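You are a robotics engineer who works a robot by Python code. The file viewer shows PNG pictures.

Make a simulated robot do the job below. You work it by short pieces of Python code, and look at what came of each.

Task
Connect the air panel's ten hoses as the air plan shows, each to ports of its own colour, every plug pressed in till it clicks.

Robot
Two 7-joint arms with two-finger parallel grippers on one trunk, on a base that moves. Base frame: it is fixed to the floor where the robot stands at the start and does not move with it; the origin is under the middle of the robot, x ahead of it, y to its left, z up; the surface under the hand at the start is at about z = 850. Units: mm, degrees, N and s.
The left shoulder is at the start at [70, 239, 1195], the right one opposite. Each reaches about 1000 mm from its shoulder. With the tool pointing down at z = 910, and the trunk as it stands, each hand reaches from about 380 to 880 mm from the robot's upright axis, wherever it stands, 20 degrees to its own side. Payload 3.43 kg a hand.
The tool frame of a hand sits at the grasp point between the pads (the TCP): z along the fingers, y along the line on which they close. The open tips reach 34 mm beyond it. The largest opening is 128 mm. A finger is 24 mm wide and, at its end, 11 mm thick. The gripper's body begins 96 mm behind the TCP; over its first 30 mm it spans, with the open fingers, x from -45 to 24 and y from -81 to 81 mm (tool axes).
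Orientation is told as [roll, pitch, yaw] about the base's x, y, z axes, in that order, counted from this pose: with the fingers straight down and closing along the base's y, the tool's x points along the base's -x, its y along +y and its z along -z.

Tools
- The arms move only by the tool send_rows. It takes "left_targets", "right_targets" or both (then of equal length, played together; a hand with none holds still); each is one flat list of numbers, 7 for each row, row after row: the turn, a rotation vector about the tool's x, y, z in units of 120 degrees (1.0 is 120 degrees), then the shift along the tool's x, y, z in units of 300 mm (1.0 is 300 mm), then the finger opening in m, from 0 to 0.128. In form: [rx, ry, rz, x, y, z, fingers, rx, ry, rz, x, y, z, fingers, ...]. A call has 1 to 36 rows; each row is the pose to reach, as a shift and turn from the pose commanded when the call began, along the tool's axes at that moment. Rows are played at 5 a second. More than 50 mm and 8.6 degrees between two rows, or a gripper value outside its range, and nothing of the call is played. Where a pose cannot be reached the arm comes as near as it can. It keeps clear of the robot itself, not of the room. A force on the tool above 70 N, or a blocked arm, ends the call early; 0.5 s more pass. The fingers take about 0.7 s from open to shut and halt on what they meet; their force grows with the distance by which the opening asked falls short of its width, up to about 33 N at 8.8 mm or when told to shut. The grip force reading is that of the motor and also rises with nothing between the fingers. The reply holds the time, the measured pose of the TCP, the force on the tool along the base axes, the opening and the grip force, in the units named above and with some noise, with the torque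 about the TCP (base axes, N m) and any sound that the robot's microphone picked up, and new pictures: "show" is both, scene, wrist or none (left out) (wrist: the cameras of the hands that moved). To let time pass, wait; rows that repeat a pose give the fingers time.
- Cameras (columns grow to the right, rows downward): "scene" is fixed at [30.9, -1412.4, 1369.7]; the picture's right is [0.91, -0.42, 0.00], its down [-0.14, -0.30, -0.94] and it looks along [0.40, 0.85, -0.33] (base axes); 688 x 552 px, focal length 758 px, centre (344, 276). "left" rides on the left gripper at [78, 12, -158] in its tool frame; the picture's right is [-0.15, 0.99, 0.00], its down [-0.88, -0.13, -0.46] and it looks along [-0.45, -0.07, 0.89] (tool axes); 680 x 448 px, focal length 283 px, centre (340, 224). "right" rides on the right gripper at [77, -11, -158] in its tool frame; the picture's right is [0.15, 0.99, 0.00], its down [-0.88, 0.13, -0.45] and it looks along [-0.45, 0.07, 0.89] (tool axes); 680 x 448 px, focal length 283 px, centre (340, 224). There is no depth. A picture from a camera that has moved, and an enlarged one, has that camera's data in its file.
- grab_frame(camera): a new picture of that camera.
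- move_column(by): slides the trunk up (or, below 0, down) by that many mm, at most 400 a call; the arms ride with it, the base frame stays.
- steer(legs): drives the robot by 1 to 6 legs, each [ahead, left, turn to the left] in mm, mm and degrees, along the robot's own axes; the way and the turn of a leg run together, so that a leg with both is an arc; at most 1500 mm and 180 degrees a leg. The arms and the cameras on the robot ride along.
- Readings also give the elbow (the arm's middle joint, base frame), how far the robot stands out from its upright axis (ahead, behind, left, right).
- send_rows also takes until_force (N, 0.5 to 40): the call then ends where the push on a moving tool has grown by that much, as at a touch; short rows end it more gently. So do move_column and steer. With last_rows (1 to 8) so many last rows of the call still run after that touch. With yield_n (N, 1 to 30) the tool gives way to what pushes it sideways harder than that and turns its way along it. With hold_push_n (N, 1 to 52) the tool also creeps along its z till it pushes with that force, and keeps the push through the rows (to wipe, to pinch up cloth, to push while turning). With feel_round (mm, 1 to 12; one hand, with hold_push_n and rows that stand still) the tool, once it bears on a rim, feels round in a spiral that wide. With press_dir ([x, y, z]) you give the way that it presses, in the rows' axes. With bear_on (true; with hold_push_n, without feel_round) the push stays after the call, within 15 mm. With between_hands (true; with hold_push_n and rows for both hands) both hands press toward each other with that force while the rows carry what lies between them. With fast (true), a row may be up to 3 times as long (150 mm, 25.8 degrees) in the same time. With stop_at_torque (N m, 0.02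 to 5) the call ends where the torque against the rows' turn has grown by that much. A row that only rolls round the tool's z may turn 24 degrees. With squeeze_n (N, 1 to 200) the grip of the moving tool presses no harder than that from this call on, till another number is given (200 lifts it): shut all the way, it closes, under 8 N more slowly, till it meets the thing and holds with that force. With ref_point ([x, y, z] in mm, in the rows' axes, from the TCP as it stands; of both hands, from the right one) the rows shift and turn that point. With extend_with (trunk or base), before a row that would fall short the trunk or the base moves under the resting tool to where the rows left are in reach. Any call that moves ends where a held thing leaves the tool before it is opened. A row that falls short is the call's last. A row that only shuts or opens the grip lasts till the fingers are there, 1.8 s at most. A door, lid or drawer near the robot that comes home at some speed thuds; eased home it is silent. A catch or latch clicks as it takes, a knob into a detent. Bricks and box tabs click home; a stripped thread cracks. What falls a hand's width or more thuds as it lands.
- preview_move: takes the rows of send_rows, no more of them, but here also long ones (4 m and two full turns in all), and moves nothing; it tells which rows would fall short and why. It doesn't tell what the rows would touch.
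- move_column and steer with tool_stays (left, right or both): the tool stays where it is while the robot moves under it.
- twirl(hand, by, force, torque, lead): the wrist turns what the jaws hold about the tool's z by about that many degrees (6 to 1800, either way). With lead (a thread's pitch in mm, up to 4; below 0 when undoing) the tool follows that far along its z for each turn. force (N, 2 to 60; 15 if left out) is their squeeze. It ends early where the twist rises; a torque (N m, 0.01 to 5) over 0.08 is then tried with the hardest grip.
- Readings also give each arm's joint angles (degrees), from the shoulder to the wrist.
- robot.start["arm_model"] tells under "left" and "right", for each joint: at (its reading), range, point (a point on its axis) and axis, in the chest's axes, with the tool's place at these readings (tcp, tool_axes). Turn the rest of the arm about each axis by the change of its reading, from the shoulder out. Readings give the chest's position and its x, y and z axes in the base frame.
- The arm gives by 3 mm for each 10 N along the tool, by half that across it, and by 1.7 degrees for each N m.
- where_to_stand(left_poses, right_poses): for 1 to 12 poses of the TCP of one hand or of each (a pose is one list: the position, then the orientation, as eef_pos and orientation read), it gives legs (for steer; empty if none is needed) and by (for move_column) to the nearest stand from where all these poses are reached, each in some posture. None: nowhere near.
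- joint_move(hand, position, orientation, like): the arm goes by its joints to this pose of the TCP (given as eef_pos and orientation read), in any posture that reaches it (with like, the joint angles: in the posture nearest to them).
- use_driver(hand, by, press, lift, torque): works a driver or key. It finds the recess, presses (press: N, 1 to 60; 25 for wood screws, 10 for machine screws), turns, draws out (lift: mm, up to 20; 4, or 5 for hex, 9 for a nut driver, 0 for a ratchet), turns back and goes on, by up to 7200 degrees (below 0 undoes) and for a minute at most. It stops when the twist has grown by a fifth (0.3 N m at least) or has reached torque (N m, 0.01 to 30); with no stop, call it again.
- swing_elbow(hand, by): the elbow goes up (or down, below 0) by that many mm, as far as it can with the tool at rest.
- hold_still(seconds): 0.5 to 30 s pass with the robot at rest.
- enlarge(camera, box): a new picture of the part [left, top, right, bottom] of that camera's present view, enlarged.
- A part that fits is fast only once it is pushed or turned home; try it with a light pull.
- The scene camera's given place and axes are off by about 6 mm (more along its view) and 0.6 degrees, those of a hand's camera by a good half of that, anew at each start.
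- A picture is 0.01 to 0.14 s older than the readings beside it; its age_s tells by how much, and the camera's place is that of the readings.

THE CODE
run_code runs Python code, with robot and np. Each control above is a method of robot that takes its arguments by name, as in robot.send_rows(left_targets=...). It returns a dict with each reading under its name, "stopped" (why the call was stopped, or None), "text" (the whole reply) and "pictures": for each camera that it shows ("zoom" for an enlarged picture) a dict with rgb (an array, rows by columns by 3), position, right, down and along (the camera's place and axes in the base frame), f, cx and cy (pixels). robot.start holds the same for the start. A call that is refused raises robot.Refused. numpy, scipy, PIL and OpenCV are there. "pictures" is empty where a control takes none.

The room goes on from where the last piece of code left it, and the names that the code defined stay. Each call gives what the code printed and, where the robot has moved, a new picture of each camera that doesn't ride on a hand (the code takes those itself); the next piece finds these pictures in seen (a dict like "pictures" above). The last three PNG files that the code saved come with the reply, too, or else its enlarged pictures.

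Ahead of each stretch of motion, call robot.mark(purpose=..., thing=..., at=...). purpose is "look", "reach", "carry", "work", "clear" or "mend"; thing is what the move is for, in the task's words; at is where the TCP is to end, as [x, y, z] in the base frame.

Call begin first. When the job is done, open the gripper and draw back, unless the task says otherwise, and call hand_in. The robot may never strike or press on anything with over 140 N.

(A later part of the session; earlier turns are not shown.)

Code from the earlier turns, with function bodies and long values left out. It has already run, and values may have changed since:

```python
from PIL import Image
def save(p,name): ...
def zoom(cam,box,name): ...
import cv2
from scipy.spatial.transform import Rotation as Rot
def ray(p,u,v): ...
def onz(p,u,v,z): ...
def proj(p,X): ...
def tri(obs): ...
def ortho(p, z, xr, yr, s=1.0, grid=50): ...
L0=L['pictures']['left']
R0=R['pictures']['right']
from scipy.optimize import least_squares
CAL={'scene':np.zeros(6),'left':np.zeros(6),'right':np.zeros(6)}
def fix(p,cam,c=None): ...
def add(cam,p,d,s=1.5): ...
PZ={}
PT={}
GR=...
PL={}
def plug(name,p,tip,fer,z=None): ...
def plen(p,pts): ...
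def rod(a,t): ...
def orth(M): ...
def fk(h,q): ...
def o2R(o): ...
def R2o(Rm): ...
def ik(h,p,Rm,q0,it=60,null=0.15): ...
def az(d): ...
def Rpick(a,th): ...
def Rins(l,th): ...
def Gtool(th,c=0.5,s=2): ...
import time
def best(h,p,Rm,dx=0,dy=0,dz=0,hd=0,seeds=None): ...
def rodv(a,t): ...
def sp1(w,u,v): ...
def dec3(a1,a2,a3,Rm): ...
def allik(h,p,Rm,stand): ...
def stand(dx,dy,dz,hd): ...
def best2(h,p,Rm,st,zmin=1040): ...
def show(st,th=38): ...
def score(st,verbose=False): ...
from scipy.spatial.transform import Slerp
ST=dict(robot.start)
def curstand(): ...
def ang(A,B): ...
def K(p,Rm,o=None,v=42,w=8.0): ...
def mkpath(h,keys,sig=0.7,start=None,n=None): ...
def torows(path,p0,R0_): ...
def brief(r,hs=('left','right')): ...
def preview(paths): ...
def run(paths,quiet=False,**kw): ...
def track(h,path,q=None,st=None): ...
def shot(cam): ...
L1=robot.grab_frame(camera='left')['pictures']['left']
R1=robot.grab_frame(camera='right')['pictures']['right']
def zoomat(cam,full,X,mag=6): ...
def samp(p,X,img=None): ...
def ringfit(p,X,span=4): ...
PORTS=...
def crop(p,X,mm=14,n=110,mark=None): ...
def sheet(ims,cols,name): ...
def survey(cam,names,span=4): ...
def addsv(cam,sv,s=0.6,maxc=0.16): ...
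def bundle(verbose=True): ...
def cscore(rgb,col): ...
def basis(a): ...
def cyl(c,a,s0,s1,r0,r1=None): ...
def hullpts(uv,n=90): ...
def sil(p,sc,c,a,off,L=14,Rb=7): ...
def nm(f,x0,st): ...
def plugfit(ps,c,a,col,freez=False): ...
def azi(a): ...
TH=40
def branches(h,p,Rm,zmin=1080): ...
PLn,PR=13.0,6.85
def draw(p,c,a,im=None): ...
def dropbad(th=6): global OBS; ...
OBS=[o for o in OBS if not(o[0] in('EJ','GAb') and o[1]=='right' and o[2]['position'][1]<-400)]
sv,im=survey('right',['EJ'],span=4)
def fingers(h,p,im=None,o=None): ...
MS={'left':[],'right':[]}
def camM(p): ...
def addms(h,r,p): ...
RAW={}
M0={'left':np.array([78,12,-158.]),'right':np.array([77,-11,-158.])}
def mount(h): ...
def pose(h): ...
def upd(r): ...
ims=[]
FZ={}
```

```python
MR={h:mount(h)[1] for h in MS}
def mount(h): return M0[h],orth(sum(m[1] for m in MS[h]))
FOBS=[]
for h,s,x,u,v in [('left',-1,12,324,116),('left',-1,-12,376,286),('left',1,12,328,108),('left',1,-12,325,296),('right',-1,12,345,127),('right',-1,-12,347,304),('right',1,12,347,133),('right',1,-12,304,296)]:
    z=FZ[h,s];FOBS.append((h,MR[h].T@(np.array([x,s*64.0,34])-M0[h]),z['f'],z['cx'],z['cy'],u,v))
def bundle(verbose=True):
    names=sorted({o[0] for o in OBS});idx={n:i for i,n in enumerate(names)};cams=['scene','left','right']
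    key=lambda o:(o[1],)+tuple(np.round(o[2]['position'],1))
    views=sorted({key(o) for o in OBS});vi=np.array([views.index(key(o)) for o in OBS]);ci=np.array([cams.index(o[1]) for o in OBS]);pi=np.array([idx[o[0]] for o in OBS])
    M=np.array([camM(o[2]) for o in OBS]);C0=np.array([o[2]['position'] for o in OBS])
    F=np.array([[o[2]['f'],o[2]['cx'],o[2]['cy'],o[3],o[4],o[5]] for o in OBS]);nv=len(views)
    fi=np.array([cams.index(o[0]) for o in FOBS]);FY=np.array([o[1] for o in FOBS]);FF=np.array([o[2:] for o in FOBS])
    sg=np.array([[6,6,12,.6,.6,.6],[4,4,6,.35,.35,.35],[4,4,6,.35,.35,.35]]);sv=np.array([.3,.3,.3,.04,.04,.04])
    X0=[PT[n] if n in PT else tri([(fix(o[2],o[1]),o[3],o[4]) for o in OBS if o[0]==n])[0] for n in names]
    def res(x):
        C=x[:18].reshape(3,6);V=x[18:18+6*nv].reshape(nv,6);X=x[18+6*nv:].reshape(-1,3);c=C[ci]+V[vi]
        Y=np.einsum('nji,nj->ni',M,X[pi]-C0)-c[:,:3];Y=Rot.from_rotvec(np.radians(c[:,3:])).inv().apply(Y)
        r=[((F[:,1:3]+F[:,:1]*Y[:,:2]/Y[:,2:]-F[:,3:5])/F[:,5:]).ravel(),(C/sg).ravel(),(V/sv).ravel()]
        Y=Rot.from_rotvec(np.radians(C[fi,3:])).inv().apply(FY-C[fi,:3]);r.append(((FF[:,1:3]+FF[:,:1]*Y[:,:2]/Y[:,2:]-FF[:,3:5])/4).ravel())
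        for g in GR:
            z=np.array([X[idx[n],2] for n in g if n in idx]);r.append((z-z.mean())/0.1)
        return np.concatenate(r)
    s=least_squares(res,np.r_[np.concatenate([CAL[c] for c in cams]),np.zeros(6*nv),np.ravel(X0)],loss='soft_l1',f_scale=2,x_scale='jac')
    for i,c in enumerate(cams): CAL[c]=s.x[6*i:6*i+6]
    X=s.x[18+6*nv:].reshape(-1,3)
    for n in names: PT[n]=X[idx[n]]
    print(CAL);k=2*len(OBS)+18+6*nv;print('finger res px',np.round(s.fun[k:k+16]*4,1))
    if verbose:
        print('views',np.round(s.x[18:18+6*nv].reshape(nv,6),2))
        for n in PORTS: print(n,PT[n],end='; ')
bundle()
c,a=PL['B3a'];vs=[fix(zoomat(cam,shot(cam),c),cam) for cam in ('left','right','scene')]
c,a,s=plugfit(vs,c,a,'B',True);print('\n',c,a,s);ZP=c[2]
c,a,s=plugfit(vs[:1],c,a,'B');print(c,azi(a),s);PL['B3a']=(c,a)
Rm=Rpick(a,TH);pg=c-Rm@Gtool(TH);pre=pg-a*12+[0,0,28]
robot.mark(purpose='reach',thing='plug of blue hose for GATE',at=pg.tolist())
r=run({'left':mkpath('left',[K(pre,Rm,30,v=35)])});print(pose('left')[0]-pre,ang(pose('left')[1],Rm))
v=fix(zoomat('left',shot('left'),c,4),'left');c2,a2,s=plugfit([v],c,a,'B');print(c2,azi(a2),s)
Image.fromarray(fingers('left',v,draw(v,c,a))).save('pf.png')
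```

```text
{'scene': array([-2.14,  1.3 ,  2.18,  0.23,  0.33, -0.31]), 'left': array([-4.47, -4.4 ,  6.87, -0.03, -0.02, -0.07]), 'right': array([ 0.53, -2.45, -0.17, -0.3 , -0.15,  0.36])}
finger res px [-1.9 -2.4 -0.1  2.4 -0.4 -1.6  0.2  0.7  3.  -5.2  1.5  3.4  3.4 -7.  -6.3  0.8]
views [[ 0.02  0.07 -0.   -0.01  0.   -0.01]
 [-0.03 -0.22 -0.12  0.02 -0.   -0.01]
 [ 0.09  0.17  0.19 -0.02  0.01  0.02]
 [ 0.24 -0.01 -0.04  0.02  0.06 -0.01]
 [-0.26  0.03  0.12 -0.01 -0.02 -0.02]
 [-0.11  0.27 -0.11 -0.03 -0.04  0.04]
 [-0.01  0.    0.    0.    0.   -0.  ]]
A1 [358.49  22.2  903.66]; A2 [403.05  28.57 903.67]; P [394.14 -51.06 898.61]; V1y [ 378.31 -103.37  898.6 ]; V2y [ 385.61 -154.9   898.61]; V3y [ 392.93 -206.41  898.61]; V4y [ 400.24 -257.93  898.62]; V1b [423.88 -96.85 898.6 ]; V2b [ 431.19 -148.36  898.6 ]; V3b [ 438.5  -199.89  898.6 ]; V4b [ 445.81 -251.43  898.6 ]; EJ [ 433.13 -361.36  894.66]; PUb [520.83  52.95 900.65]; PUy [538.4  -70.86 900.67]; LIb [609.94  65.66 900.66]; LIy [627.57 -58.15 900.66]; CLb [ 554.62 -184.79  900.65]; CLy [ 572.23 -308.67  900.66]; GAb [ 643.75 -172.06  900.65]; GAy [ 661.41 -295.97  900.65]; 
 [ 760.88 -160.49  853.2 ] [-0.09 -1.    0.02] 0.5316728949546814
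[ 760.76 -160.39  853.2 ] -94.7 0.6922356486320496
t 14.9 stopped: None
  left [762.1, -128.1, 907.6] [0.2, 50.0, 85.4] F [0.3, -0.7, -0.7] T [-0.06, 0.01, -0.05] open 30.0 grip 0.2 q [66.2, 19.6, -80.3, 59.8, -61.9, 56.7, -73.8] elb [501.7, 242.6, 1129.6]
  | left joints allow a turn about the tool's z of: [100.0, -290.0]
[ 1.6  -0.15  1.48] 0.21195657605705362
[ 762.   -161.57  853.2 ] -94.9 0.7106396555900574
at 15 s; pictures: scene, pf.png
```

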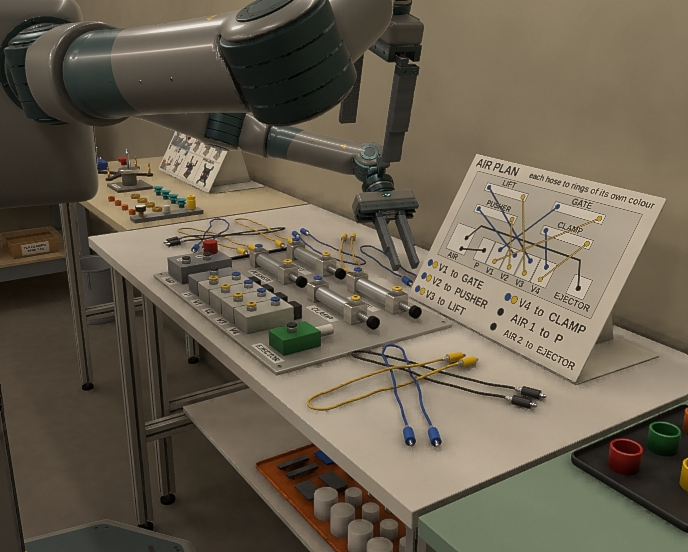

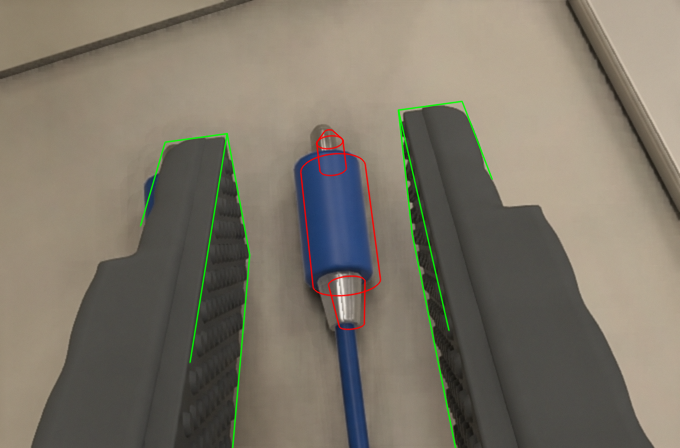

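```python
for h in MS: print(h,[m[0] for m in MS[h]])
print(RAW['right']['position'],FZ['right',1]['position'],ST['right_eef_pos'],ST['right_orientation'],pose('right')[0],R2o(pose('right')[1]))
print(pre,pose('left')[0],ST['left_eef_pos'],ST['chest position'],ST['robot x, y, heading'])
for i in range(4):
    g=robot.grab_frame(camera='left');print(g['pictures']['left']['position'],g['pictures']['left']['along'],g['pictures']['left']['age_s'],list(g.keys()))
sv,im=survey('left',['GAb','GAy','CLb','CLy','V4b','V3b','V2b','V1b','PUy']);print([(o[0],round(o[3],3),np.round(o[4][:2],1).tolist()) for o in sv])
sv2,im=survey('right',['GAy','CLb','CLy','V4b','V3b','V2b','V1b','PUy']);print([(o[0],round(o[3],3),np.round(o[4][:2],1).tolist()) for o in sv2])
for h in MS:
    ch,C=curstand();print(h,C@fk(h,ST[h+'_joint angles'])[0]+ch)
```

```text
left [array([  77.8,   12.7, -157.9]), array([  76.7 ,   11.69, -156.99]), array([  75.7 ,   10.02, -158.04]), array([  77.99,    8.94, -157.65])]
right [array([  77.26,  -11.67, -154.7 ]), array([  78.41,  -11.68, -154.94]), array([  77.45,  -12.73, -155.77]), array([  77.35,  -13.  , -155.74])]
[ 431.8 -525.2 1382.2] [ 431.7 -525.2 1382.2] [509.4, -474.5, 1234.5] [14.0, -0.2, 0.3] [ 509.08 -475.92 1231.82] [14.05 -0.17  0.18]
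[ 763.43 -128.16  905.75] [ 765.03 -128.31  907.22] [762.1, -128.1, 907.6] [55.7, -112.9, 1292.3] [49.7, -108.2, -0.2]
[ 759.4  -57.  1068.7] [ 0.03 -0.39 -0.92] 0.109 ['stopped', 'text', 'taken', 'pictures']
[ 759.4  -57.  1068.7] [ 0.03 -0.39 -0.92] 0.109 ['stopped', 'text', 'taken', 'pictures']
[ 759.4  -57.  1068.7] [ 0.03 -0.39 -0.92] 0.109 ['stopped', 'text', 'taken', 'pictures']
[ 759.4  -57.  1068.7] [ 0.03 -0.39 -0.92] 0.109 ['stopped', 'text', 'taken', 'pictures']
[('GAb', np.float64(0.02), [0.7, -1.4]), ('GAy', np.float64(0.003), [0.6, -2.2]), ('CLb', np.float64(0.008), [0.4, -1.3])]
[('GAy', np.float64(0.003), [0.4, -0.8]), ('CLb', np.float64(0.006), [0.4, -0.9]), ('CLy', np.float64(0.002), [0.3, -0.8]), ('V4b', np.float64(0.029), [0.4, -0.7]), ('V3b', np.float64(0.027), [0.5, -0.8]), ('V2b', np.float64(0.027), [0.5, -0.9]), ('V1b', np.float64(0.026), [0.5, -1.0]), ('PUy', np.float64(0.003), [0.5, -1.0])]
left [ 759.83 -130.9   908.75]
right [ 505.88 -476.35 1235.46]
at 15 s; pictures: 172_zoom.png, 173_zoom.png, 174_zoom.png
```

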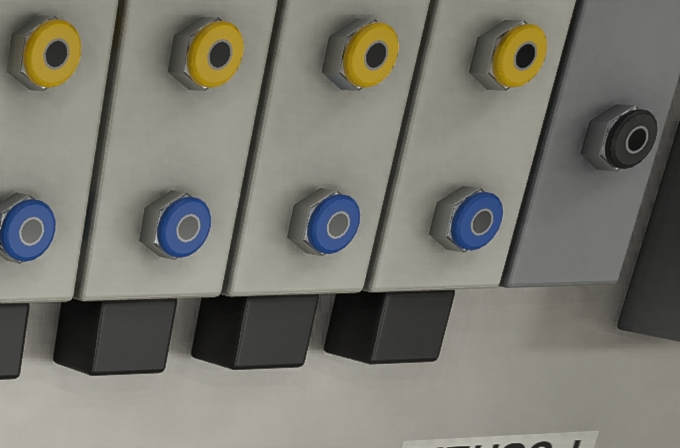

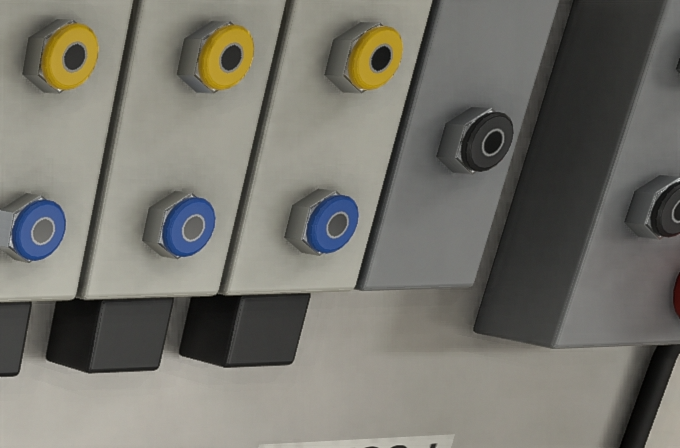

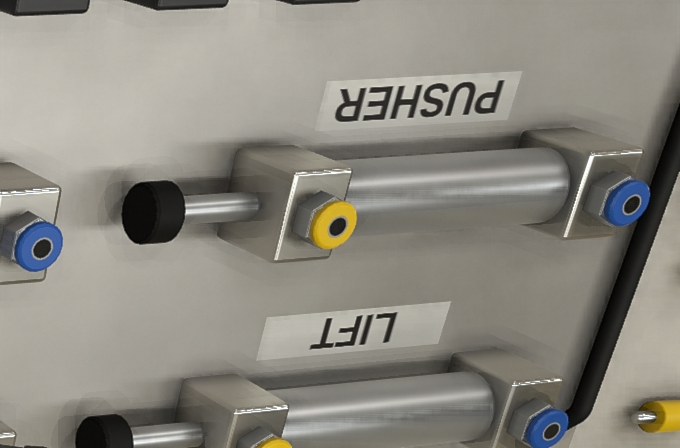

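```python
import inspect
SVN=np.array([.8,.8,.8,.08,.08,.08])
def bundle(verbose=True):
    names=sorted({o[0] for o in OBS});idx={n:i for i,n in enumerate(names)};cams=['scene','left','right']
    key=lambda o:(o[1],)+tuple(np.round(o[2]['position'],1))
    views=sorted({key(o) for o in OBS});vi=np.array([views.index(key(o)) for o in OBS]);ci=np.array([cams.index(o[1]) for o in OBS]);pi=np.array([idx[o[0]] for o in OBS])
    M=np.array([camM(o[2]) for o in OBS]);C0=np.array([o[2]['position'] for o in OBS])
    F=np.array([[o[2]['f'],o[2]['cx'],o[2]['cy'],o[3],o[4],o[5]] for o in OBS]);nv=len(views)
    fi=np.array([cams.index(o[0]) for o in FOBS]);FY=np.array([o[1] for o in FOBS]);FF=np.array([o[2:] for o in FOBS])
    sg=np.array([[6,6,12,.6,.6,.6],[4,4,6,.35,.35,.35],[4,4,6,.35,.35,.35]])
    X0=[PT[n] if n in PT else tri([(fix(o[2],o[1]),o[3],o[4]) for o in OBS if o[0]==n])[0] for n in names]
    def res(x):
        C=x[:18].reshape(3,6);V=x[18:18+6*nv].reshape(nv,6);X=x[18+6*nv:].reshape(-1,3);c=C[ci]+V[vi]
        Y=np.einsum('nji,nj->ni',M,X[pi]-C0)-c[:,:3];Y=Rot.from_rotvec(np.radians(c[:,3:])).inv().apply(Y)
        r=[((F[:,1:3]+F[:,:1]*Y[:,:2]/Y[:,2:]-F[:,3:5])/F[:,5:]).ravel(),(C/sg).ravel(),(V/SVN).ravel()]
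        Y=Rot.from_rotvec(np.radians(C[fi,3:])).inv().apply(FY-C[fi,:3]);r.append(((FF[:,1:3]+FF[:,:1]*Y[:,:2]/Y[:,2:]-FF[:,3:5])/2).ravel())
        for g in GR:
            z=np.array([X[idx[n],2] for n in g if n in idx]);r.append((z-z.mean())/0.1)
        r.append(np.array([(np.linalg.norm(X[idx[a_]]-X[idx[b_]])-d)/0.2 for a_,b_,d in (('V1b','V4b',156),('V1y','V4y',156),('PUb','CLy',365),('LIb','GAy',365))]))
        return np.concatenate(r)
    s=least_squares(res,np.r_[np.concatenate([CAL[c] for c in cams]),np.zeros(6*nv),np.ravel(X0)],loss='soft_l1',f_scale=2,x_scale='jac')
    for i,c in enumerate(cams): CAL[c]=s.x[6*i:6*i+6]
    X=s.x[18+6*nv:].reshape(-1,3)
    for n in names: PT[n]=X[idx[n]]
    print(CAL);k=2*len(OBS)+18+6*nv;print('finger res px',np.round(s.fun[k:k+16]*2,1))
    if verbose:
        for v_,x_ in zip(views,s.x[18:18+6*nv].reshape(nv,6)): print(v_[0],np.array(v_[1:]),x_)
        for n in PORTS: print(n,PT[n],end='; ')
addsv('left',sv,maxc=.05);bundle()
c,a=PL['B3a'];vs=[fix(zoomat(cam,shot(cam),c),cam) for cam in ('left','right')]
c1,a1,s=plugfit(vs,c,a,'B',True);print('\n',c1,a1,s)
ZP=853.8
c,a,s=plugfit(vs[:1],np.r_[c[:2],ZP],a,'B');print(c,azi(a),s);PL['B3a']=(c,a)
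def Gtool(th,c=0.3,s=1.0):
    t=np.radians(th);a=np.array([np.sin(t),0,np.cos(t)]);d=np.array([-np.cos(t),0,np.sin(t)])
    return np.array([-12,0,34.])+s*a-(PR-c)*d
Rm=Rpick(a,TH);pg=c-Rm@Gtool(TH)
path=mkpath('left',[K(pg+[0,0,16],Rm,22,v=14),K(pg+[0,0,4],Rm,22,v=8)],sig=0.4)+[(pg+[0,0,z],Rm,22) for z in np.arange(3,-4.1,-1)]
r=run({'left':path},until_force=3);print(pose('left')[0]-pg)
v=fix(zoomat('left',shot('left'),c,4),'left');c2,a2,s=plugfit([v],c,a,'B');print(c2,azi(a2),s)
vs=fix(zoomat('scene',shot('scene'),c,6),'scene')
sheet([fingers('left',v,draw(v,c,a)),cv2.resize(vs['rgb'],(680,448))],2,'pf.png')
```

```text
{'scene': array([-2.26,  0.8 ,  2.72,  0.22,  0.34, -0.31]), 'left': array([-4.6 , -4.56,  6.63, -0.08,  0.  , -0.08]), 'right': array([ 0.68, -2.6 , -0.01, -0.29, -0.15,  0.35])}
finger res px [-0.9 -2.3  0.8  2.2 -0.6 -1.2 -0.   0.8  1.4 -3.8 -0.   4.9  2.6 -5.4 -7.1  2.5]
left [ 360.3  426.7 1284.9] [-0.02  0.19 -0.03 -0.01 -0.01 -0.03]
left [ 410.5  316.8 1383.7] [-0.27 -0.29 -0.12  0.02  0.   -0.01]
left [ 725.2   -7.4 1150.6] [0.05 0.05 0.27 0.01 0.   0.04]
left [ 759.4  -57.  1068.7] [ 1.24  0.6   0.24 -0.04  0.04 -0.  ]
right [ 431.7 -525.2 1382.2] [ 0.43  0.45 -0.11  0.01  0.05 -0.  ]
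right [ 520.7  -21.8 1323.7] [-0.59  0.19  0.3  -0.03 -0.02 -0.03]
right [ 569.4 -132.3 1423.6] [-0.23  0.66 -0.27 -0.04 -0.05  0.06]
scene [   30.9 -1412.4  1369.7] [-0.04  0.01  0.01  0.    0.01 -0.01]
A1 [358.68  22.17 903.98]; A2 [403.22  28.52 903.99]; P [394.33 -51.04 898.93]; V1y [ 378.51 -103.31  898.92]; V2y [ 385.83 -154.8   898.92]; V3y [ 393.14 -206.28  898.93]; V4y [ 400.45 -257.76  898.93]; V1b [424.06 -96.82 898.92]; V2b [ 431.37 -148.29  898.92]; V3b [ 438.69 -199.78  898.92]; V4b [ 446.   -251.28  898.92]; EJ [ 433.32 -361.16  895.  ]; PUb [520.98  52.85 901.  ]; PUy [538.55 -70.88 901.02]; LIb [610.06  65.53 901.02]; LIy [627.67 -58.18 901.02]; CLb [ 554.75 -184.71  901.  ]; CLy [ 572.34 -308.52  901.01]; GAb [ 643.85 -172.07  901.  ]; GAy [ 661.47 -295.85  901.02]; 
 [ 762.02 -162.73  851.03] [-0.08 -1.   -0.01] 0.6176931262016296
[ 762.05 -161.3   853.8 ] -94.9 0.7387614250183105
t 17.6 stopped: stopped in row 9 (left hand): the force on the tool changed by as much as was asked; the commanded pose now lies on the row's line, as far along as the tool got
  left [762.0, -144.6, 881.8] [-0.2, 49.9, 85.1] F [1.2, 0.3, 1.9] T [-0.02, 0.0, 0.07] open 21.5 grip 0.1 q [64.3, 17.1, -80.1, 56.5, -62.3, 55.7, -76.1] elb [501.5, 220.3, 1115.5]
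  | left joints allow a turn about the tool's z of: [100.0, -290.0] | stopped in row 9 (left hand): the force on the tool changed by as much as was asked; the commanded pose now lies on the row's line, as far along as the tool got
[-1.24 -0.24  3.32]
[ 760.41 -161.    853.8 ] -94.9 0.7381308674812317
at 18 s; pictures: scene, pf.png
```

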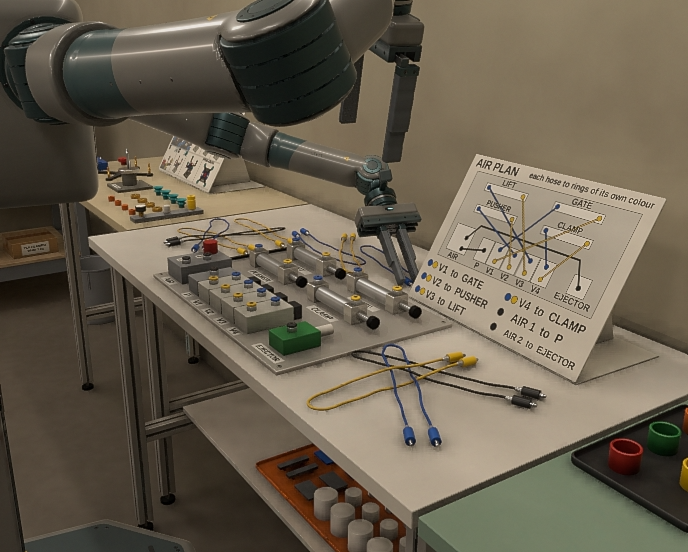

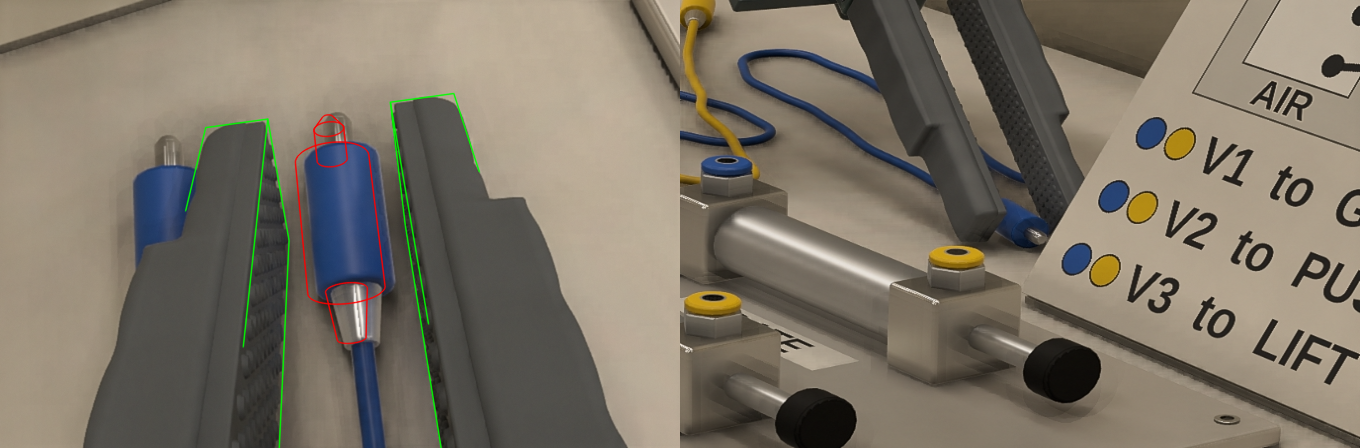

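```python
c,a=c2,a2
t,Rm=pose('left');print('C1',t+Rm@[-12,0,34])
def fbox(h,p,im=None):
    im=p['rgb'].copy() if im is None else im;t,Rm=pose(h);o=ST[h+'_opening']
    for s in (1,-1):
        for y in (0,11):
            X=np.array([[12,y,0],[12,y,34],[-12,y,34],[-12,y,0]],float);X[:,1]=s*(X[:,1]+o/2)
            cv2.polylines(im,[((proj(p,t+X@Rm.T)-.5)*16).astype(np.int32)],False,(0,255,0) if y==0 else (0,255,255),1,cv2.LINE_AA,4)
    return im
vs=[fix(zoomat(cam,shot(cam),c,m),cam) for cam,m in (('left',5),('right',12),('scene',14))]
c1,a1,s=plugfit(vs[:2],c,a,'B',True);print(c1,a1,s)
s=nm(lambda x:-sil(vs[0],cscore(vs[0]['rgb'],'B'),x[:3],az(x[3]),0.5),[*c,azi(a)],[.5,.5,2,1]);print(s.x,s.fun)
sheet([fbox('left',v,draw(v,c,a))[:448,:680] for v in vs[1:]],2,'pf.png')
```

```text
C1 [ 761.03 -160.55  850.57]
[ 760.46 -161.09  853.76] [-0.09 -1.    0.02] 0.5983874201774597
[ 760.42 -162.4   851.12  -95.02] -0.7679979205131531
at 18 s; pictures: pf.png
```

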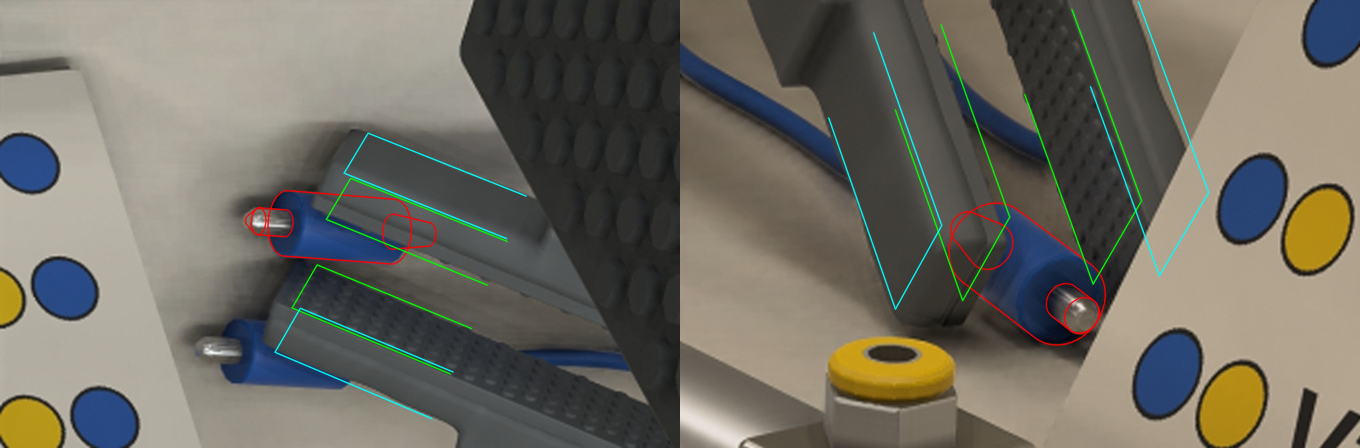

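```python
FOBS2=[(h,x,s,64.0,FZ[h,s],u,v) for h,s,x,u,v in [('left',-1,12,324,116),('left',-1,-12,376,286),('left',1,12,328,108),('left',1,-12,325,296),('right',-1,12,345,127),('right',-1,-12,347,304),('right',1,12,347,133),('right',1,-12,304,296)]]
add('left',RAW['left'],{},1)
zl=zoomat('left',shot('left'),c,5);zr=zoomat('right',shot('right'),c,6);zs=zoomat('scene',shot('scene'),c,6)
for cam,z in (('left',zl),('right',zr),('scene',zs)):
    zc=fix(z,cam);cc,aa,s=plugfit([zc],c,a,'B');print(cam,cc,s);add(cam,z,{'B3ac':tuple(proj(zc,cc))},1.5 if cam!='scene' else 3)
PT['B3ac']=c.copy();PZ={'B3ac':(857.3,0.2)};FD=np.zeros(2)
def bundle(verbose=True):
    names=sorted({o[0] for o in OBS});idx={n:i for i,n in enumerate(names)};cams=['scene','left','right']
    key=lambda o:(o[1],)+tuple(np.round(o[2]['position'],1))
    views=sorted({key(o) for o in OBS});vi=np.array([views.index(key(o)) for o in OBS]);ci=np.array([cams.index(o[1]) for o in OBS]);pi=np.array([idx[o[0]] for o in OBS])
    M=np.array([camM(o[2]) for o in OBS]);C0=np.array([o[2]['position'] for o in OBS])
    F=np.array([[o[2]['f'],o[2]['cx'],o[2]['cy'],o[3],o[4],o[5]] for o in OBS]);nv=len(views)
    fi=np.array([cams.index(o[0]) for o in FOBS2]);FF=np.array([[o[4]['f'],o[4]['cx'],o[4]['cy'],o[5],o[6]] for o in FOBS2]);MRs={h:mount(h)[1] for h in MS}
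    sg=np.array([[6,6,12,.6,.6,.6],[4,4,6,.35,.35,.35],[4,4,6,.35,.35,.35]])
    X0=[PT[n] for n in names]
    def res(x):
        C=x[:18].reshape(3,6);V=x[18:18+6*nv].reshape(nv,6);X=x[18+6*nv:-2].reshape(-1,3);c=C[ci]+V[vi]
        Y=np.einsum('nji,nj->ni',M,X[pi]-C0)-c[:,:3];Y=Rot.from_rotvec(np.radians(c[:,3:])).inv().apply(Y)
        r=[((F[:,1:3]+F[:,:1]*Y[:,:2]/Y[:,2:]-F[:,3:5])/F[:,5:]).ravel(),(C/sg).ravel(),(V/SVN).ravel()]
        FY=np.array([MRs[o[0]].T@(np.array([o[1]*(1+x[-1]/12),o[2]*(o[3]+x[-2]),34])-M0[o[0]]) for o in FOBS2])
        Y=Rot.from_rotvec(np.radians(C[fi,3:])).inv().apply(FY-C[fi,:3]);r.append(((FF[:,1:3]+FF[:,:1]*Y[:,:2]/Y[:,2:]-FF[:,3:5])/np.where(fi==1,2,4)[:,None]).ravel());r.append(x[-2:]/1.5)
        for g in GR:
            z=np.array([X[idx[n],2] for n in g if n in idx]);r.append((z-z.mean())/0.1)
        r.append(np.array([(np.linalg.norm(X[idx[a_]]-X[idx[b_]])-d)/0.2 for a_,b_,d in (('V1b','V4b',156),('V1y','V4y',156),('PUb','CLy',365),('LIb','GAy',365))]))
        r.append(np.array([(X[idx[n],2]-z)/s for n,(z,s) in PZ.items() if n in idx]))
        return np.concatenate(r)
    s=least_squares(res,np.r_[np.concatenate([CAL[c] for c in cams]),np.zeros(6*nv),np.ravel(X0),FD],loss='soft_l1',f_scale=2,x_scale='jac')
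    for i,c in enumerate(cams): CAL[c]=s.x[6*i:6*i+6]
    X=s.x[18+6*nv:-2].reshape(-1,3);FD[:]=s.x[-2:]
    for n in names: PT[n]=X[idx[n]]
    print(CAL,FD);k=2*len(OBS)+18+6*nv;print('finger res',np.round(s.fun[k:k+2*len(FOBS2)],1))
    if verbose:
        for v_,x_ in zip(views,s.x[18:18+6*nv].reshape(nv,6)): print(v_[0],np.array(v_[1:]),x_)
        for n in PORTS: print(n,PT[n],end='; ')
bundle();print(PT['B3ac'],PT['K1a'])
ZP=857.3
vs=[fix(zoomat(cam,shot(cam),c,m),cam) for cam,m in (('left',5),('right',12),('scene',14))]
c,a,s=plugfit(vs[:1],PT['B3ac'],a,'B');t,Rm=pose('left');print(c,s,'in tool',Rm.T@(c-t),Gtool(TH))
sheet([fbox('left',v,draw(v,c,a))[:448,:680] for v in vs],2,'pf.png')
```

```text
left [ 760.42 -161.05  853.8 ] 0.7631998062133789
right [ 760.53 -161.03  853.8 ] 0.3629645109176636
scene [ 764.24 -160.95  853.8 ] 0.27614355087280273
{'scene': array([-1.7 , -0.44,  2.85,  0.24,  0.29, -0.33]), 'left': array([-4.55, -4.48,  4.97, -0.07, -0.01, -0.13]), 'right': array([ 0.58, -2.45, -1.75, -0.33, -0.1 ,  0.32])} [ 0.57 -0.19]
finger res [-0.3  0.1 -0.1  0.2 -0.2  0.7  0.2 -0.7  0.2 -0.6 -0.1  0.5  0.6 -1.2 -1.5 -0.2]
left [ 360.3  426.7 1284.9] [ 0.07  0.16 -0.02 -0.01  0.   -0.02]
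left [ 410.5  316.8 1383.7] [-0.16 -0.24 -0.19  0.02  0.02 -0.  ]
left [ 725.2   -7.4 1150.6] [ 0.53 -0.29  0.21  0.01 -0.    0.04]
left [ 755.8  -70.6 1042.9] [-0.66 -0.88  0.    0.03 -0.02 -0.  ]
left [ 759.4  -57.  1068.7] [ 1.66  0.28  0.17 -0.04  0.04 -0.01]
right [ 431.7 -525.2 1382.2] [ 1.01  0.55  0.21  0.02  0.05 -0.01]
right [ 432.  -525.2 1382.1] [ 0.21  0.45 -0.08 -0.06  0.03  0.01]
right [ 520.7  -21.8 1323.7] [-0.39  0.16  0.16 -0.02 -0.02 -0.03]
right [ 569.4 -132.3 1423.6] [-0.07  0.65 -0.4  -0.03 -0.04  0.06]
scene [   30.9 -1412.4  1369.7] [-0.03 -0.01  0.01  0.    0.01 -0.01]
A1 [358.14  22.31 905.72]; A2 [402.66  28.71 905.74]; P [393.84 -50.87 900.68]; V1y [ 378.06 -103.16  900.66]; V2y [ 385.41 -154.65  900.67]; V3y [ 392.75 -206.12  900.68]; V4y [ 400.1  -257.6   900.68]; V1b [423.59 -96.62 900.66]; V2b [ 430.94 -148.09  900.67]; V3b [ 438.29 -199.57  900.67]; V4b [ 445.64 -251.06  900.67]; EJ [ 433.04 -360.93  896.74]; PUb [520.37  53.17 902.77]; PUy [538.05 -70.57 902.78]; LIb [609.44  65.95 902.8 ]; LIy [627.14 -57.78 902.8 ]; CLb [ 554.32 -184.37  902.77]; CLy [ 572.01 -308.16  902.77]; GAb [ 643.4  -171.64  902.77]; GAy [ 661.11 -295.4   902.79]; [ 760.93 -160.77  857.23] [372.92 310.2  855.64]
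[ 760.39 -159.33  857.23] 0.6940090656280518 in tool [-7.65  0.71 28.83] [-6.34  0.   30.56]
at 18 s; pictures: pf.png
```

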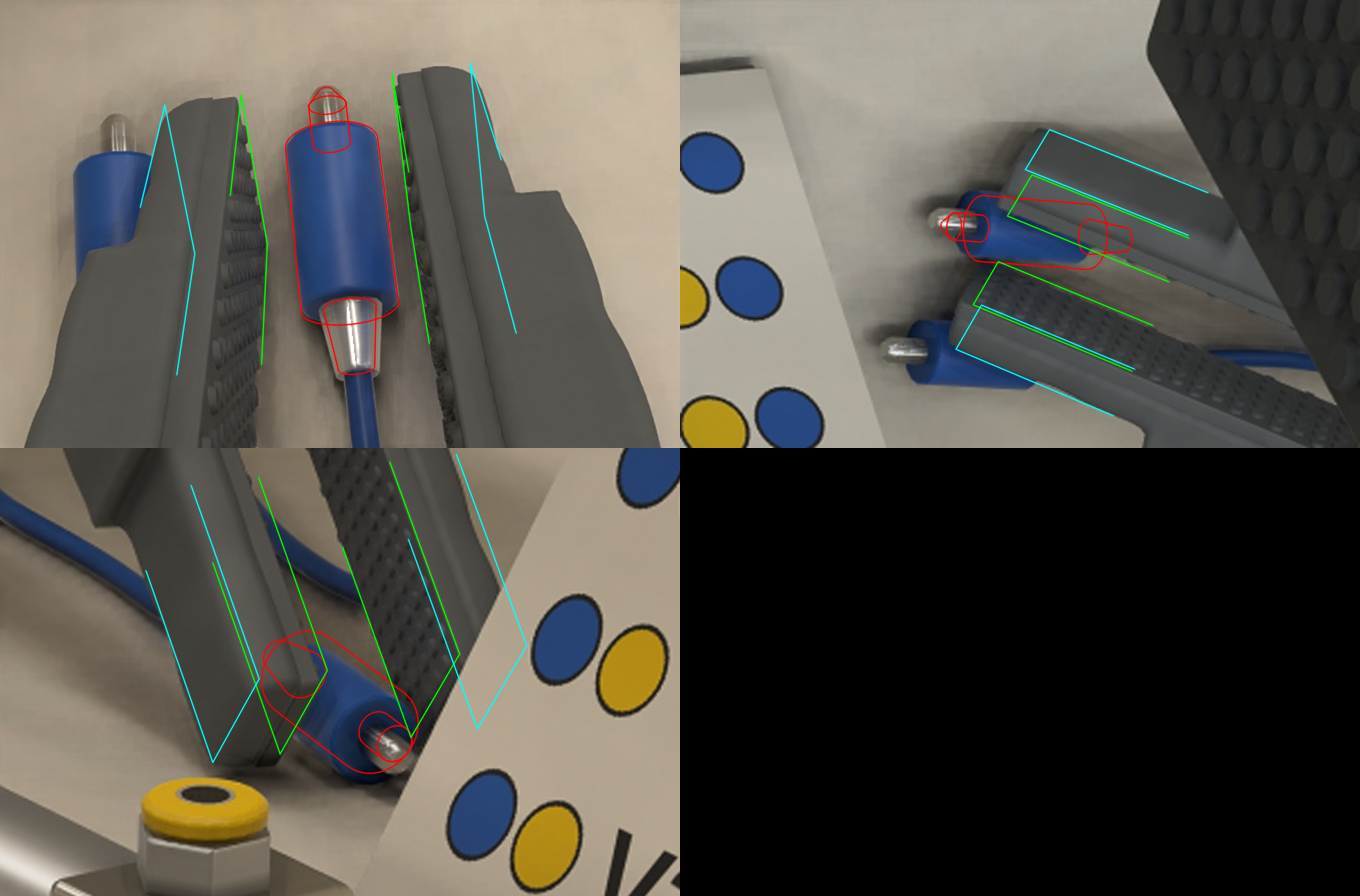

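```python
def Rz(d): return rod(np.array([0,0,1.]),np.radians(d))
def atr(Rm):
    z=Rm[:,2];A=np.degrees(np.arctan2(z[1],z[0]));T=np.degrees(np.arccos(-z[2]));B=Rpick(az(A),90-T).T@Rm
    return np.array([A,T,np.degrees(np.arctan2(B[1,0],B[0,0]))])
def Ratr(x): return Rpick(az(x[0]),90-x[1])@Rz(x[2])
def conepath(Ra,Rb,rollsign):
    x0,x1=atr(Ra),atr(Rb);d=x1-x0;d[0]=(d[0]+180)%360-180;d[2]=(d[2]+180)%360-180
    if rollsign and d[2]*rollsign<-60:d[2]+=360*rollsign
    return lambda t:Ratr(x0+t*d)
def slerpf(Ra,Rb):
    s=Slerp([0,1],Rot.from_matrix([Ra,Rb]));return lambda t:s(t).as_matrix()
def arc(g0,g1,zt,Rf,g,o=None,n=10,w=8.0,v=42):
    # keys along a low arch of the grip point g (tool axes) from g0 to g1, top at zt
    ks=[]
    for t in np.linspace(0,1,n+1)[1:]:
        s=0.5*t+0.5*(3*t*t-2*t**3);p=g0+(g1-g0)*s;b=1-abs(2*t-1)**2.6;p[2]=p[2]+b*max(0,zt-p[2]);Rm=Rf(t);ks.append(K(p-Rm@g,Rm,o,v=v,w=w))
    return ks
def report(h,path,step=4):
    tr=track(h,path);ch,C=curstand()
    print('rows',len(path),'max err',round(max(t[1] for t in tr),1),'min margin',round(min(t[2] for t in tr)),'min elbow z',round(min(t[3][3][2] for t in tr)),'end q',np.round(tr[-1][0]))
    print(preview({h:path}))
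t,Rm=pose('left')
robot.mark(purpose='reach',thing='plug of blue hose for GATE',at=t.tolist())
r=run({'left':[(t+[0,0,0.4],Rm,0)]*2})
v=fix(zoomat('left',shot('left'),c,5),'left');c,a,s=plugfit([v],c,a,'B');t,Rm=pose('left');GH={'left':(Rm.T@(c-t),Rm.T@a)};print(c,s,GH)
Image.fromarray(draw(v,c,a)).save('pf.png')
g=GH['left'][0];Ri=Rins(az(60),TH);hov=PT['GAb']+[0,0,22+14]
keys=[K(t+[0,0,30],Rm,0,v=22)]+arc(c+[0,0,30],hov+[0,0,30],985,conepath(Rm,Ri,-1),g)+[K(hov-Ri@g,Ri,0,v=20)]
path=mkpath('left',keys);report('left',path)
```

```text
t 18.3 stopped: None
  left [761.1, -142.9, 881.7] [-0.1, 49.9, 85.1] F [0.3, -0.3, 1.5] T [-0.02, 0.0, 0.0] open 12.1 grip 32.8 q [64.3, 17.1, -80.2, 56.5, -62.3, 55.8, -76.1] elb [501.5, 220.3, 1115.5]
  | left joints allow a turn about the tool's z of: [100.0, -290.0]
[ 761.55 -158.73  857.23] 0.40549787878990173 {'left': (array([-7.  , -0.96, 27.23]), array([0.64, 0.01, 0.77]))}
rows 26 max err 0.0 min margin 40 min elbow z 1119 end q [ 78.  20. -95.  76. -59.  64. 104.]
every row is in reach
at 18 s; pictures: scene, pf.png
```

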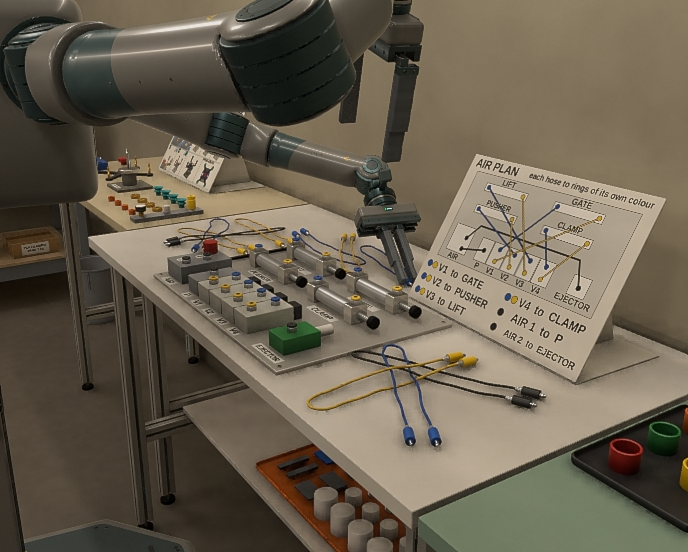

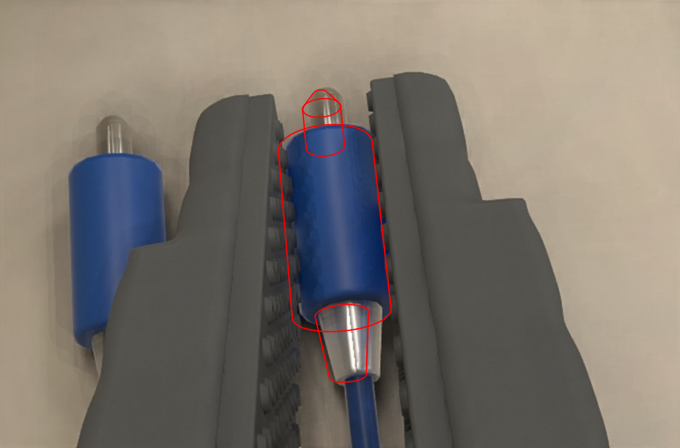

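```python
FOBS2+=[('left',12,-1,6.05,v,274,96),('left',12,1,6.05,v,371,80)]
PZ={'B3ac':(857.3,1.0)};bundle(False);print(PT['B3ac'],PT['GAb'])
ZT=850.5
cz=fix(zl,'left');tt,RR_=pose('left')
g=np.array([-7.6,0,28.8]);GH['left']=(g,np.array([np.sin(np.radians(TH)),0,np.cos(np.radians(TH))]))
hov=PT['GAb']+[0,0,22+14];t,Rm=pose('left');c=t+Rm@g
keys=[K(t+[0,0,30],Rm,0,v=22)]+arc(c+[0,0,30],hov+[0,0,30],985,conepath(Rm,Ri,-1),g)+[K(hov-Ri@g,Ri,0,v=20)]
path=mkpath('left',keys)
robot.mark(purpose='carry',thing='blue hose plug to GATE blue port',at=path[-1][0].tolist())
r=run({'left':path});print(pose('left')[0]-path[-1][0],ang(pose('left')[1],Ri))
time.sleep(0.6);RAW['left']=robot.grab_frame(camera='left')['pictures']['left'];print(pose('left')[0]-path[-1][0],ang(pose('left')[1],Ri))
t,Rm=pose('left');c=t+Rm@g;a=Rm@GH['left'][1]
vs=[fix(zoomat(cam,shot(cam),c+a*20,m),cam) for cam,m in (('left',5),('right',12),('scene',14))]
sheet([draw(v,c,a)[:448,:680] for v in vs]+[shot('right')['rgb']],2,'pf.png');save(shot('left'),'l.png')
```

```text
{'scene': array([-1.78, -0.73,  2.53,  0.23,  0.29, -0.32]), 'left': array([-4.62, -4.48,  4.65, -0.07, -0.01, -0.12]), 'right': array([ 0.65, -2.4 , -1.97, -0.32, -0.11,  0.32])} [ 0.71 -0.21]
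finger res [-0.3  0.3 -0.1  0.2  0.1  0.9  0.4 -0.7  0.1 -0.5 -0.2  0.4  0.7 -1.1 -1.4 -0.3  0.  -1.  -0.7  0.4]
[ 761.08 -160.72  856.4 ] [ 643.32 -171.65  902.88]
t 23.9 stopped: None
  left [654.5, -150.6, 957.9] [0.1, -39.8, -120.4] F [-0.3, 0.4, 0.4] T [0.02, 0.0, 0.01] open 12.1 grip 32.6 q [90.7, 17.1, -116.5, 77.2, -38.0, 52.6, 93.7] elb [541.1, 228.2, 1283.2]
  | left joints allow a turn about the tool's z of: [280.0, -100.0]
[ 0.09 -0.08  1.91] 0.28089520168719495
[ 0.09 -0.08  1.91] 0.28089520168719495
at 24 s; pictures: scene, pf.png, l.png
```

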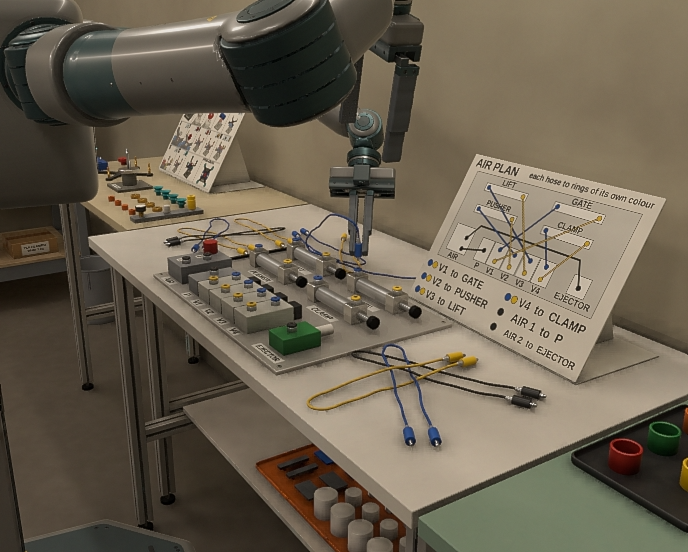

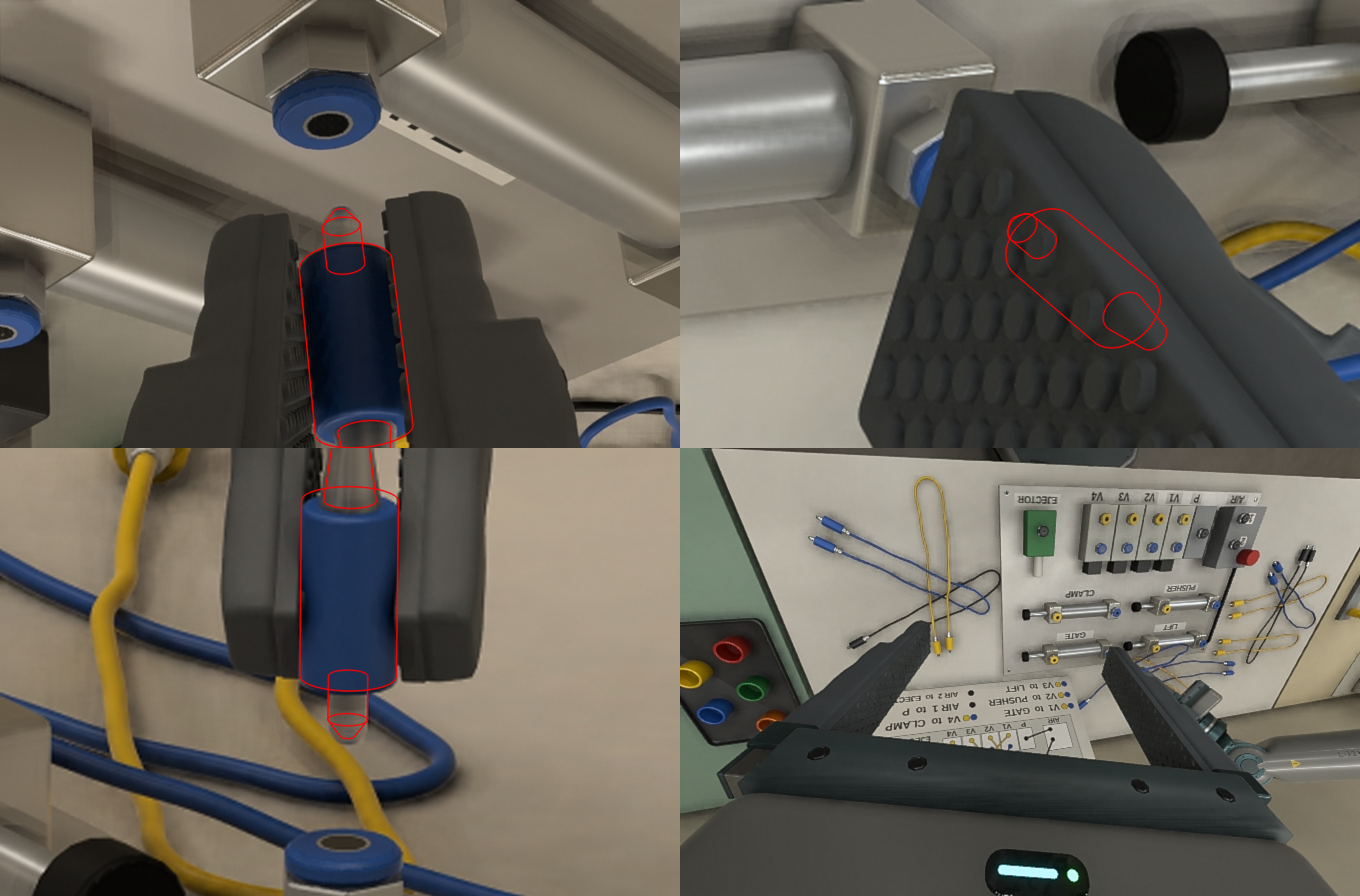

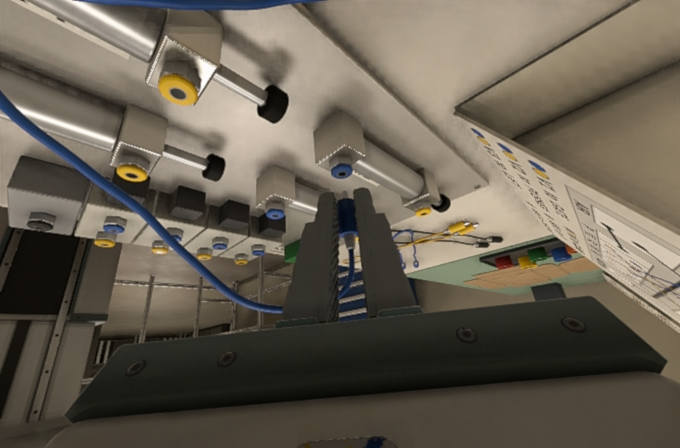

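```python
RF=[ringfit(v,PT['GAb']) for v in (vs[0],vs[2])];print(RF,PT['GAb'])
Xp,e=tri([(v,*proj(v,x[0])) for v,x in zip((vs[0],vs[2]),RF)]);print('port',Xp,e)
Xt,e=tri([(vs[0],340,205),(vs[2],348,745-448)]);print('tip',Xt,e,'model',c+a*22,a)
c1,a1,s=plugfit([vs[0],vs[2]],c,a,'B');print(c1,c,s)
sv,im=survey('left',['GAb','GAy','CLb','LIy','PUy','V1b','V2b','V1y','V2y','V3y','P']);print([(o[0],round(o[3],3),np.round(o[4][:2],1).tolist()) for o in sv])
zoom('scene',[270,180,440,316],'z1.png');zoom('right',[380,170,580,300],'z2.png')
```

```text
[(array([ 642.88, -172.13,  902.88]), np.float64(0.010057155974209309)), (array([ 642.97, -171.95,  902.88]), np.float64(0.04814298078417778))] [ 643.32 -171.65  902.88]
port [ 642.91 -172.07  902.93] [0.0, 0.0]
tip [ 643.55 -171.82  917.47] [0.0, 0.0] model [ 643.5  -171.65  918.72] [ 0.  0. -1.]
[ 645.2  -167.61  940.72] [ 643.42 -171.68  940.72] 0.31802815198898315
[('GAb', np.float64(0.011), [-0.5, -0.5]), ('GAy', np.float64(0.007), [-0.4, -0.5]), ('CLb', np.float64(0.063), [-0.4, -0.3]), ('LIy', np.float64(0.011), [-0.6, -0.3]), ('PUy', np.float64(0.006), [-0.6, -0.2]), ('V1b', np.float64(0.039), [-0.3, -0.0]), ('V2b', np.float64(0.628), [9.6, 7.9]), ('V1y', np.float64(0.029), [-0.2, 0.0]), ('V2y', np.float64(0.023), [0.0, 0.1]), ('V3y', np.float64(0.292), [0.3, 0.1]), ('P', np.float64(0.046), [-0.5, -0.0])]
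at 24 s; pictures: z1.png, z2.png
```

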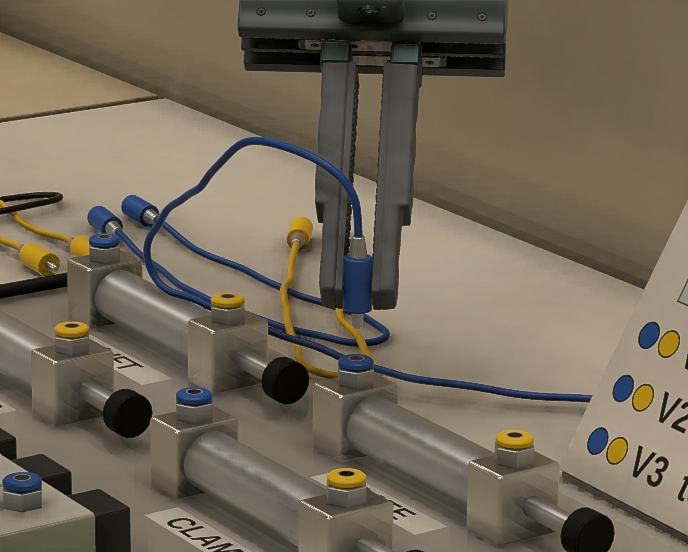

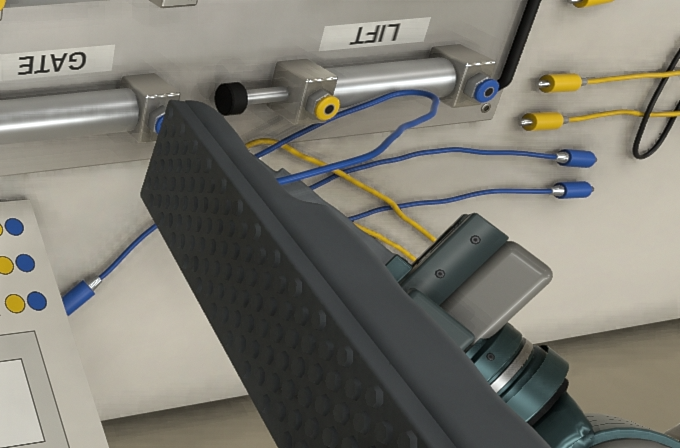

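```python
t,Rm=pose('left');d=Xp-Xt;d[:2]*=1.0
path=[(t+[d[0]*min(1,k/2),d[1]*min(1,k/2),z],Rm,0) for k,z in enumerate([-3,-7,-11,-14,-16,-18,-19.5,-21,-22,-23,-24,-25,-26],1)]
robot.mark(purpose='work',thing='blue hose plug into GATE blue port',at=(t+d+[0,0,-10]).tolist())
r=run({'left':path},until_force=8);print(pose('left')[0]-t,ang(pose('left')[1],Rm));tH=t.copy()
vs=[fix(zoomat(cam,shot(cam),PT['GAb']+[0,0,10],m),cam) for cam,m in (('left',6),('scene',14))]
sheet([v['rgb'][:448,:680] for v in vs],2,'pf.png')
```

```text
t 26.8 stopped: stopped in row 12 (left hand): the force on the tool changed by as much as was asked; the commanded pose now lies on the row's line, as far along as the tool got
  left [654.9, -151.2, 939.2] [0.4, -40.1, -120.1] F [1.1, 0.4, 0.3] T [-0.03, -0.05, 0.08] open 12.1 grip 33.1 q [88.7, 16.9, -116.5, 76.1, -38.4, 51.8, 92.5] elb [536.9, 224.8, 1268.1]
  | left joints allow a turn about the tool's z of: [280.0, -100.0] | stopped in row 12 (left hand): the force on the tool changed by as much as was asked; the commanded pose now lies on the row's line, as far along as the tool got
[  0.52  -0.36 -19.94] 0.4603147367729617
at 27 s; pictures: scene, pf.png
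```

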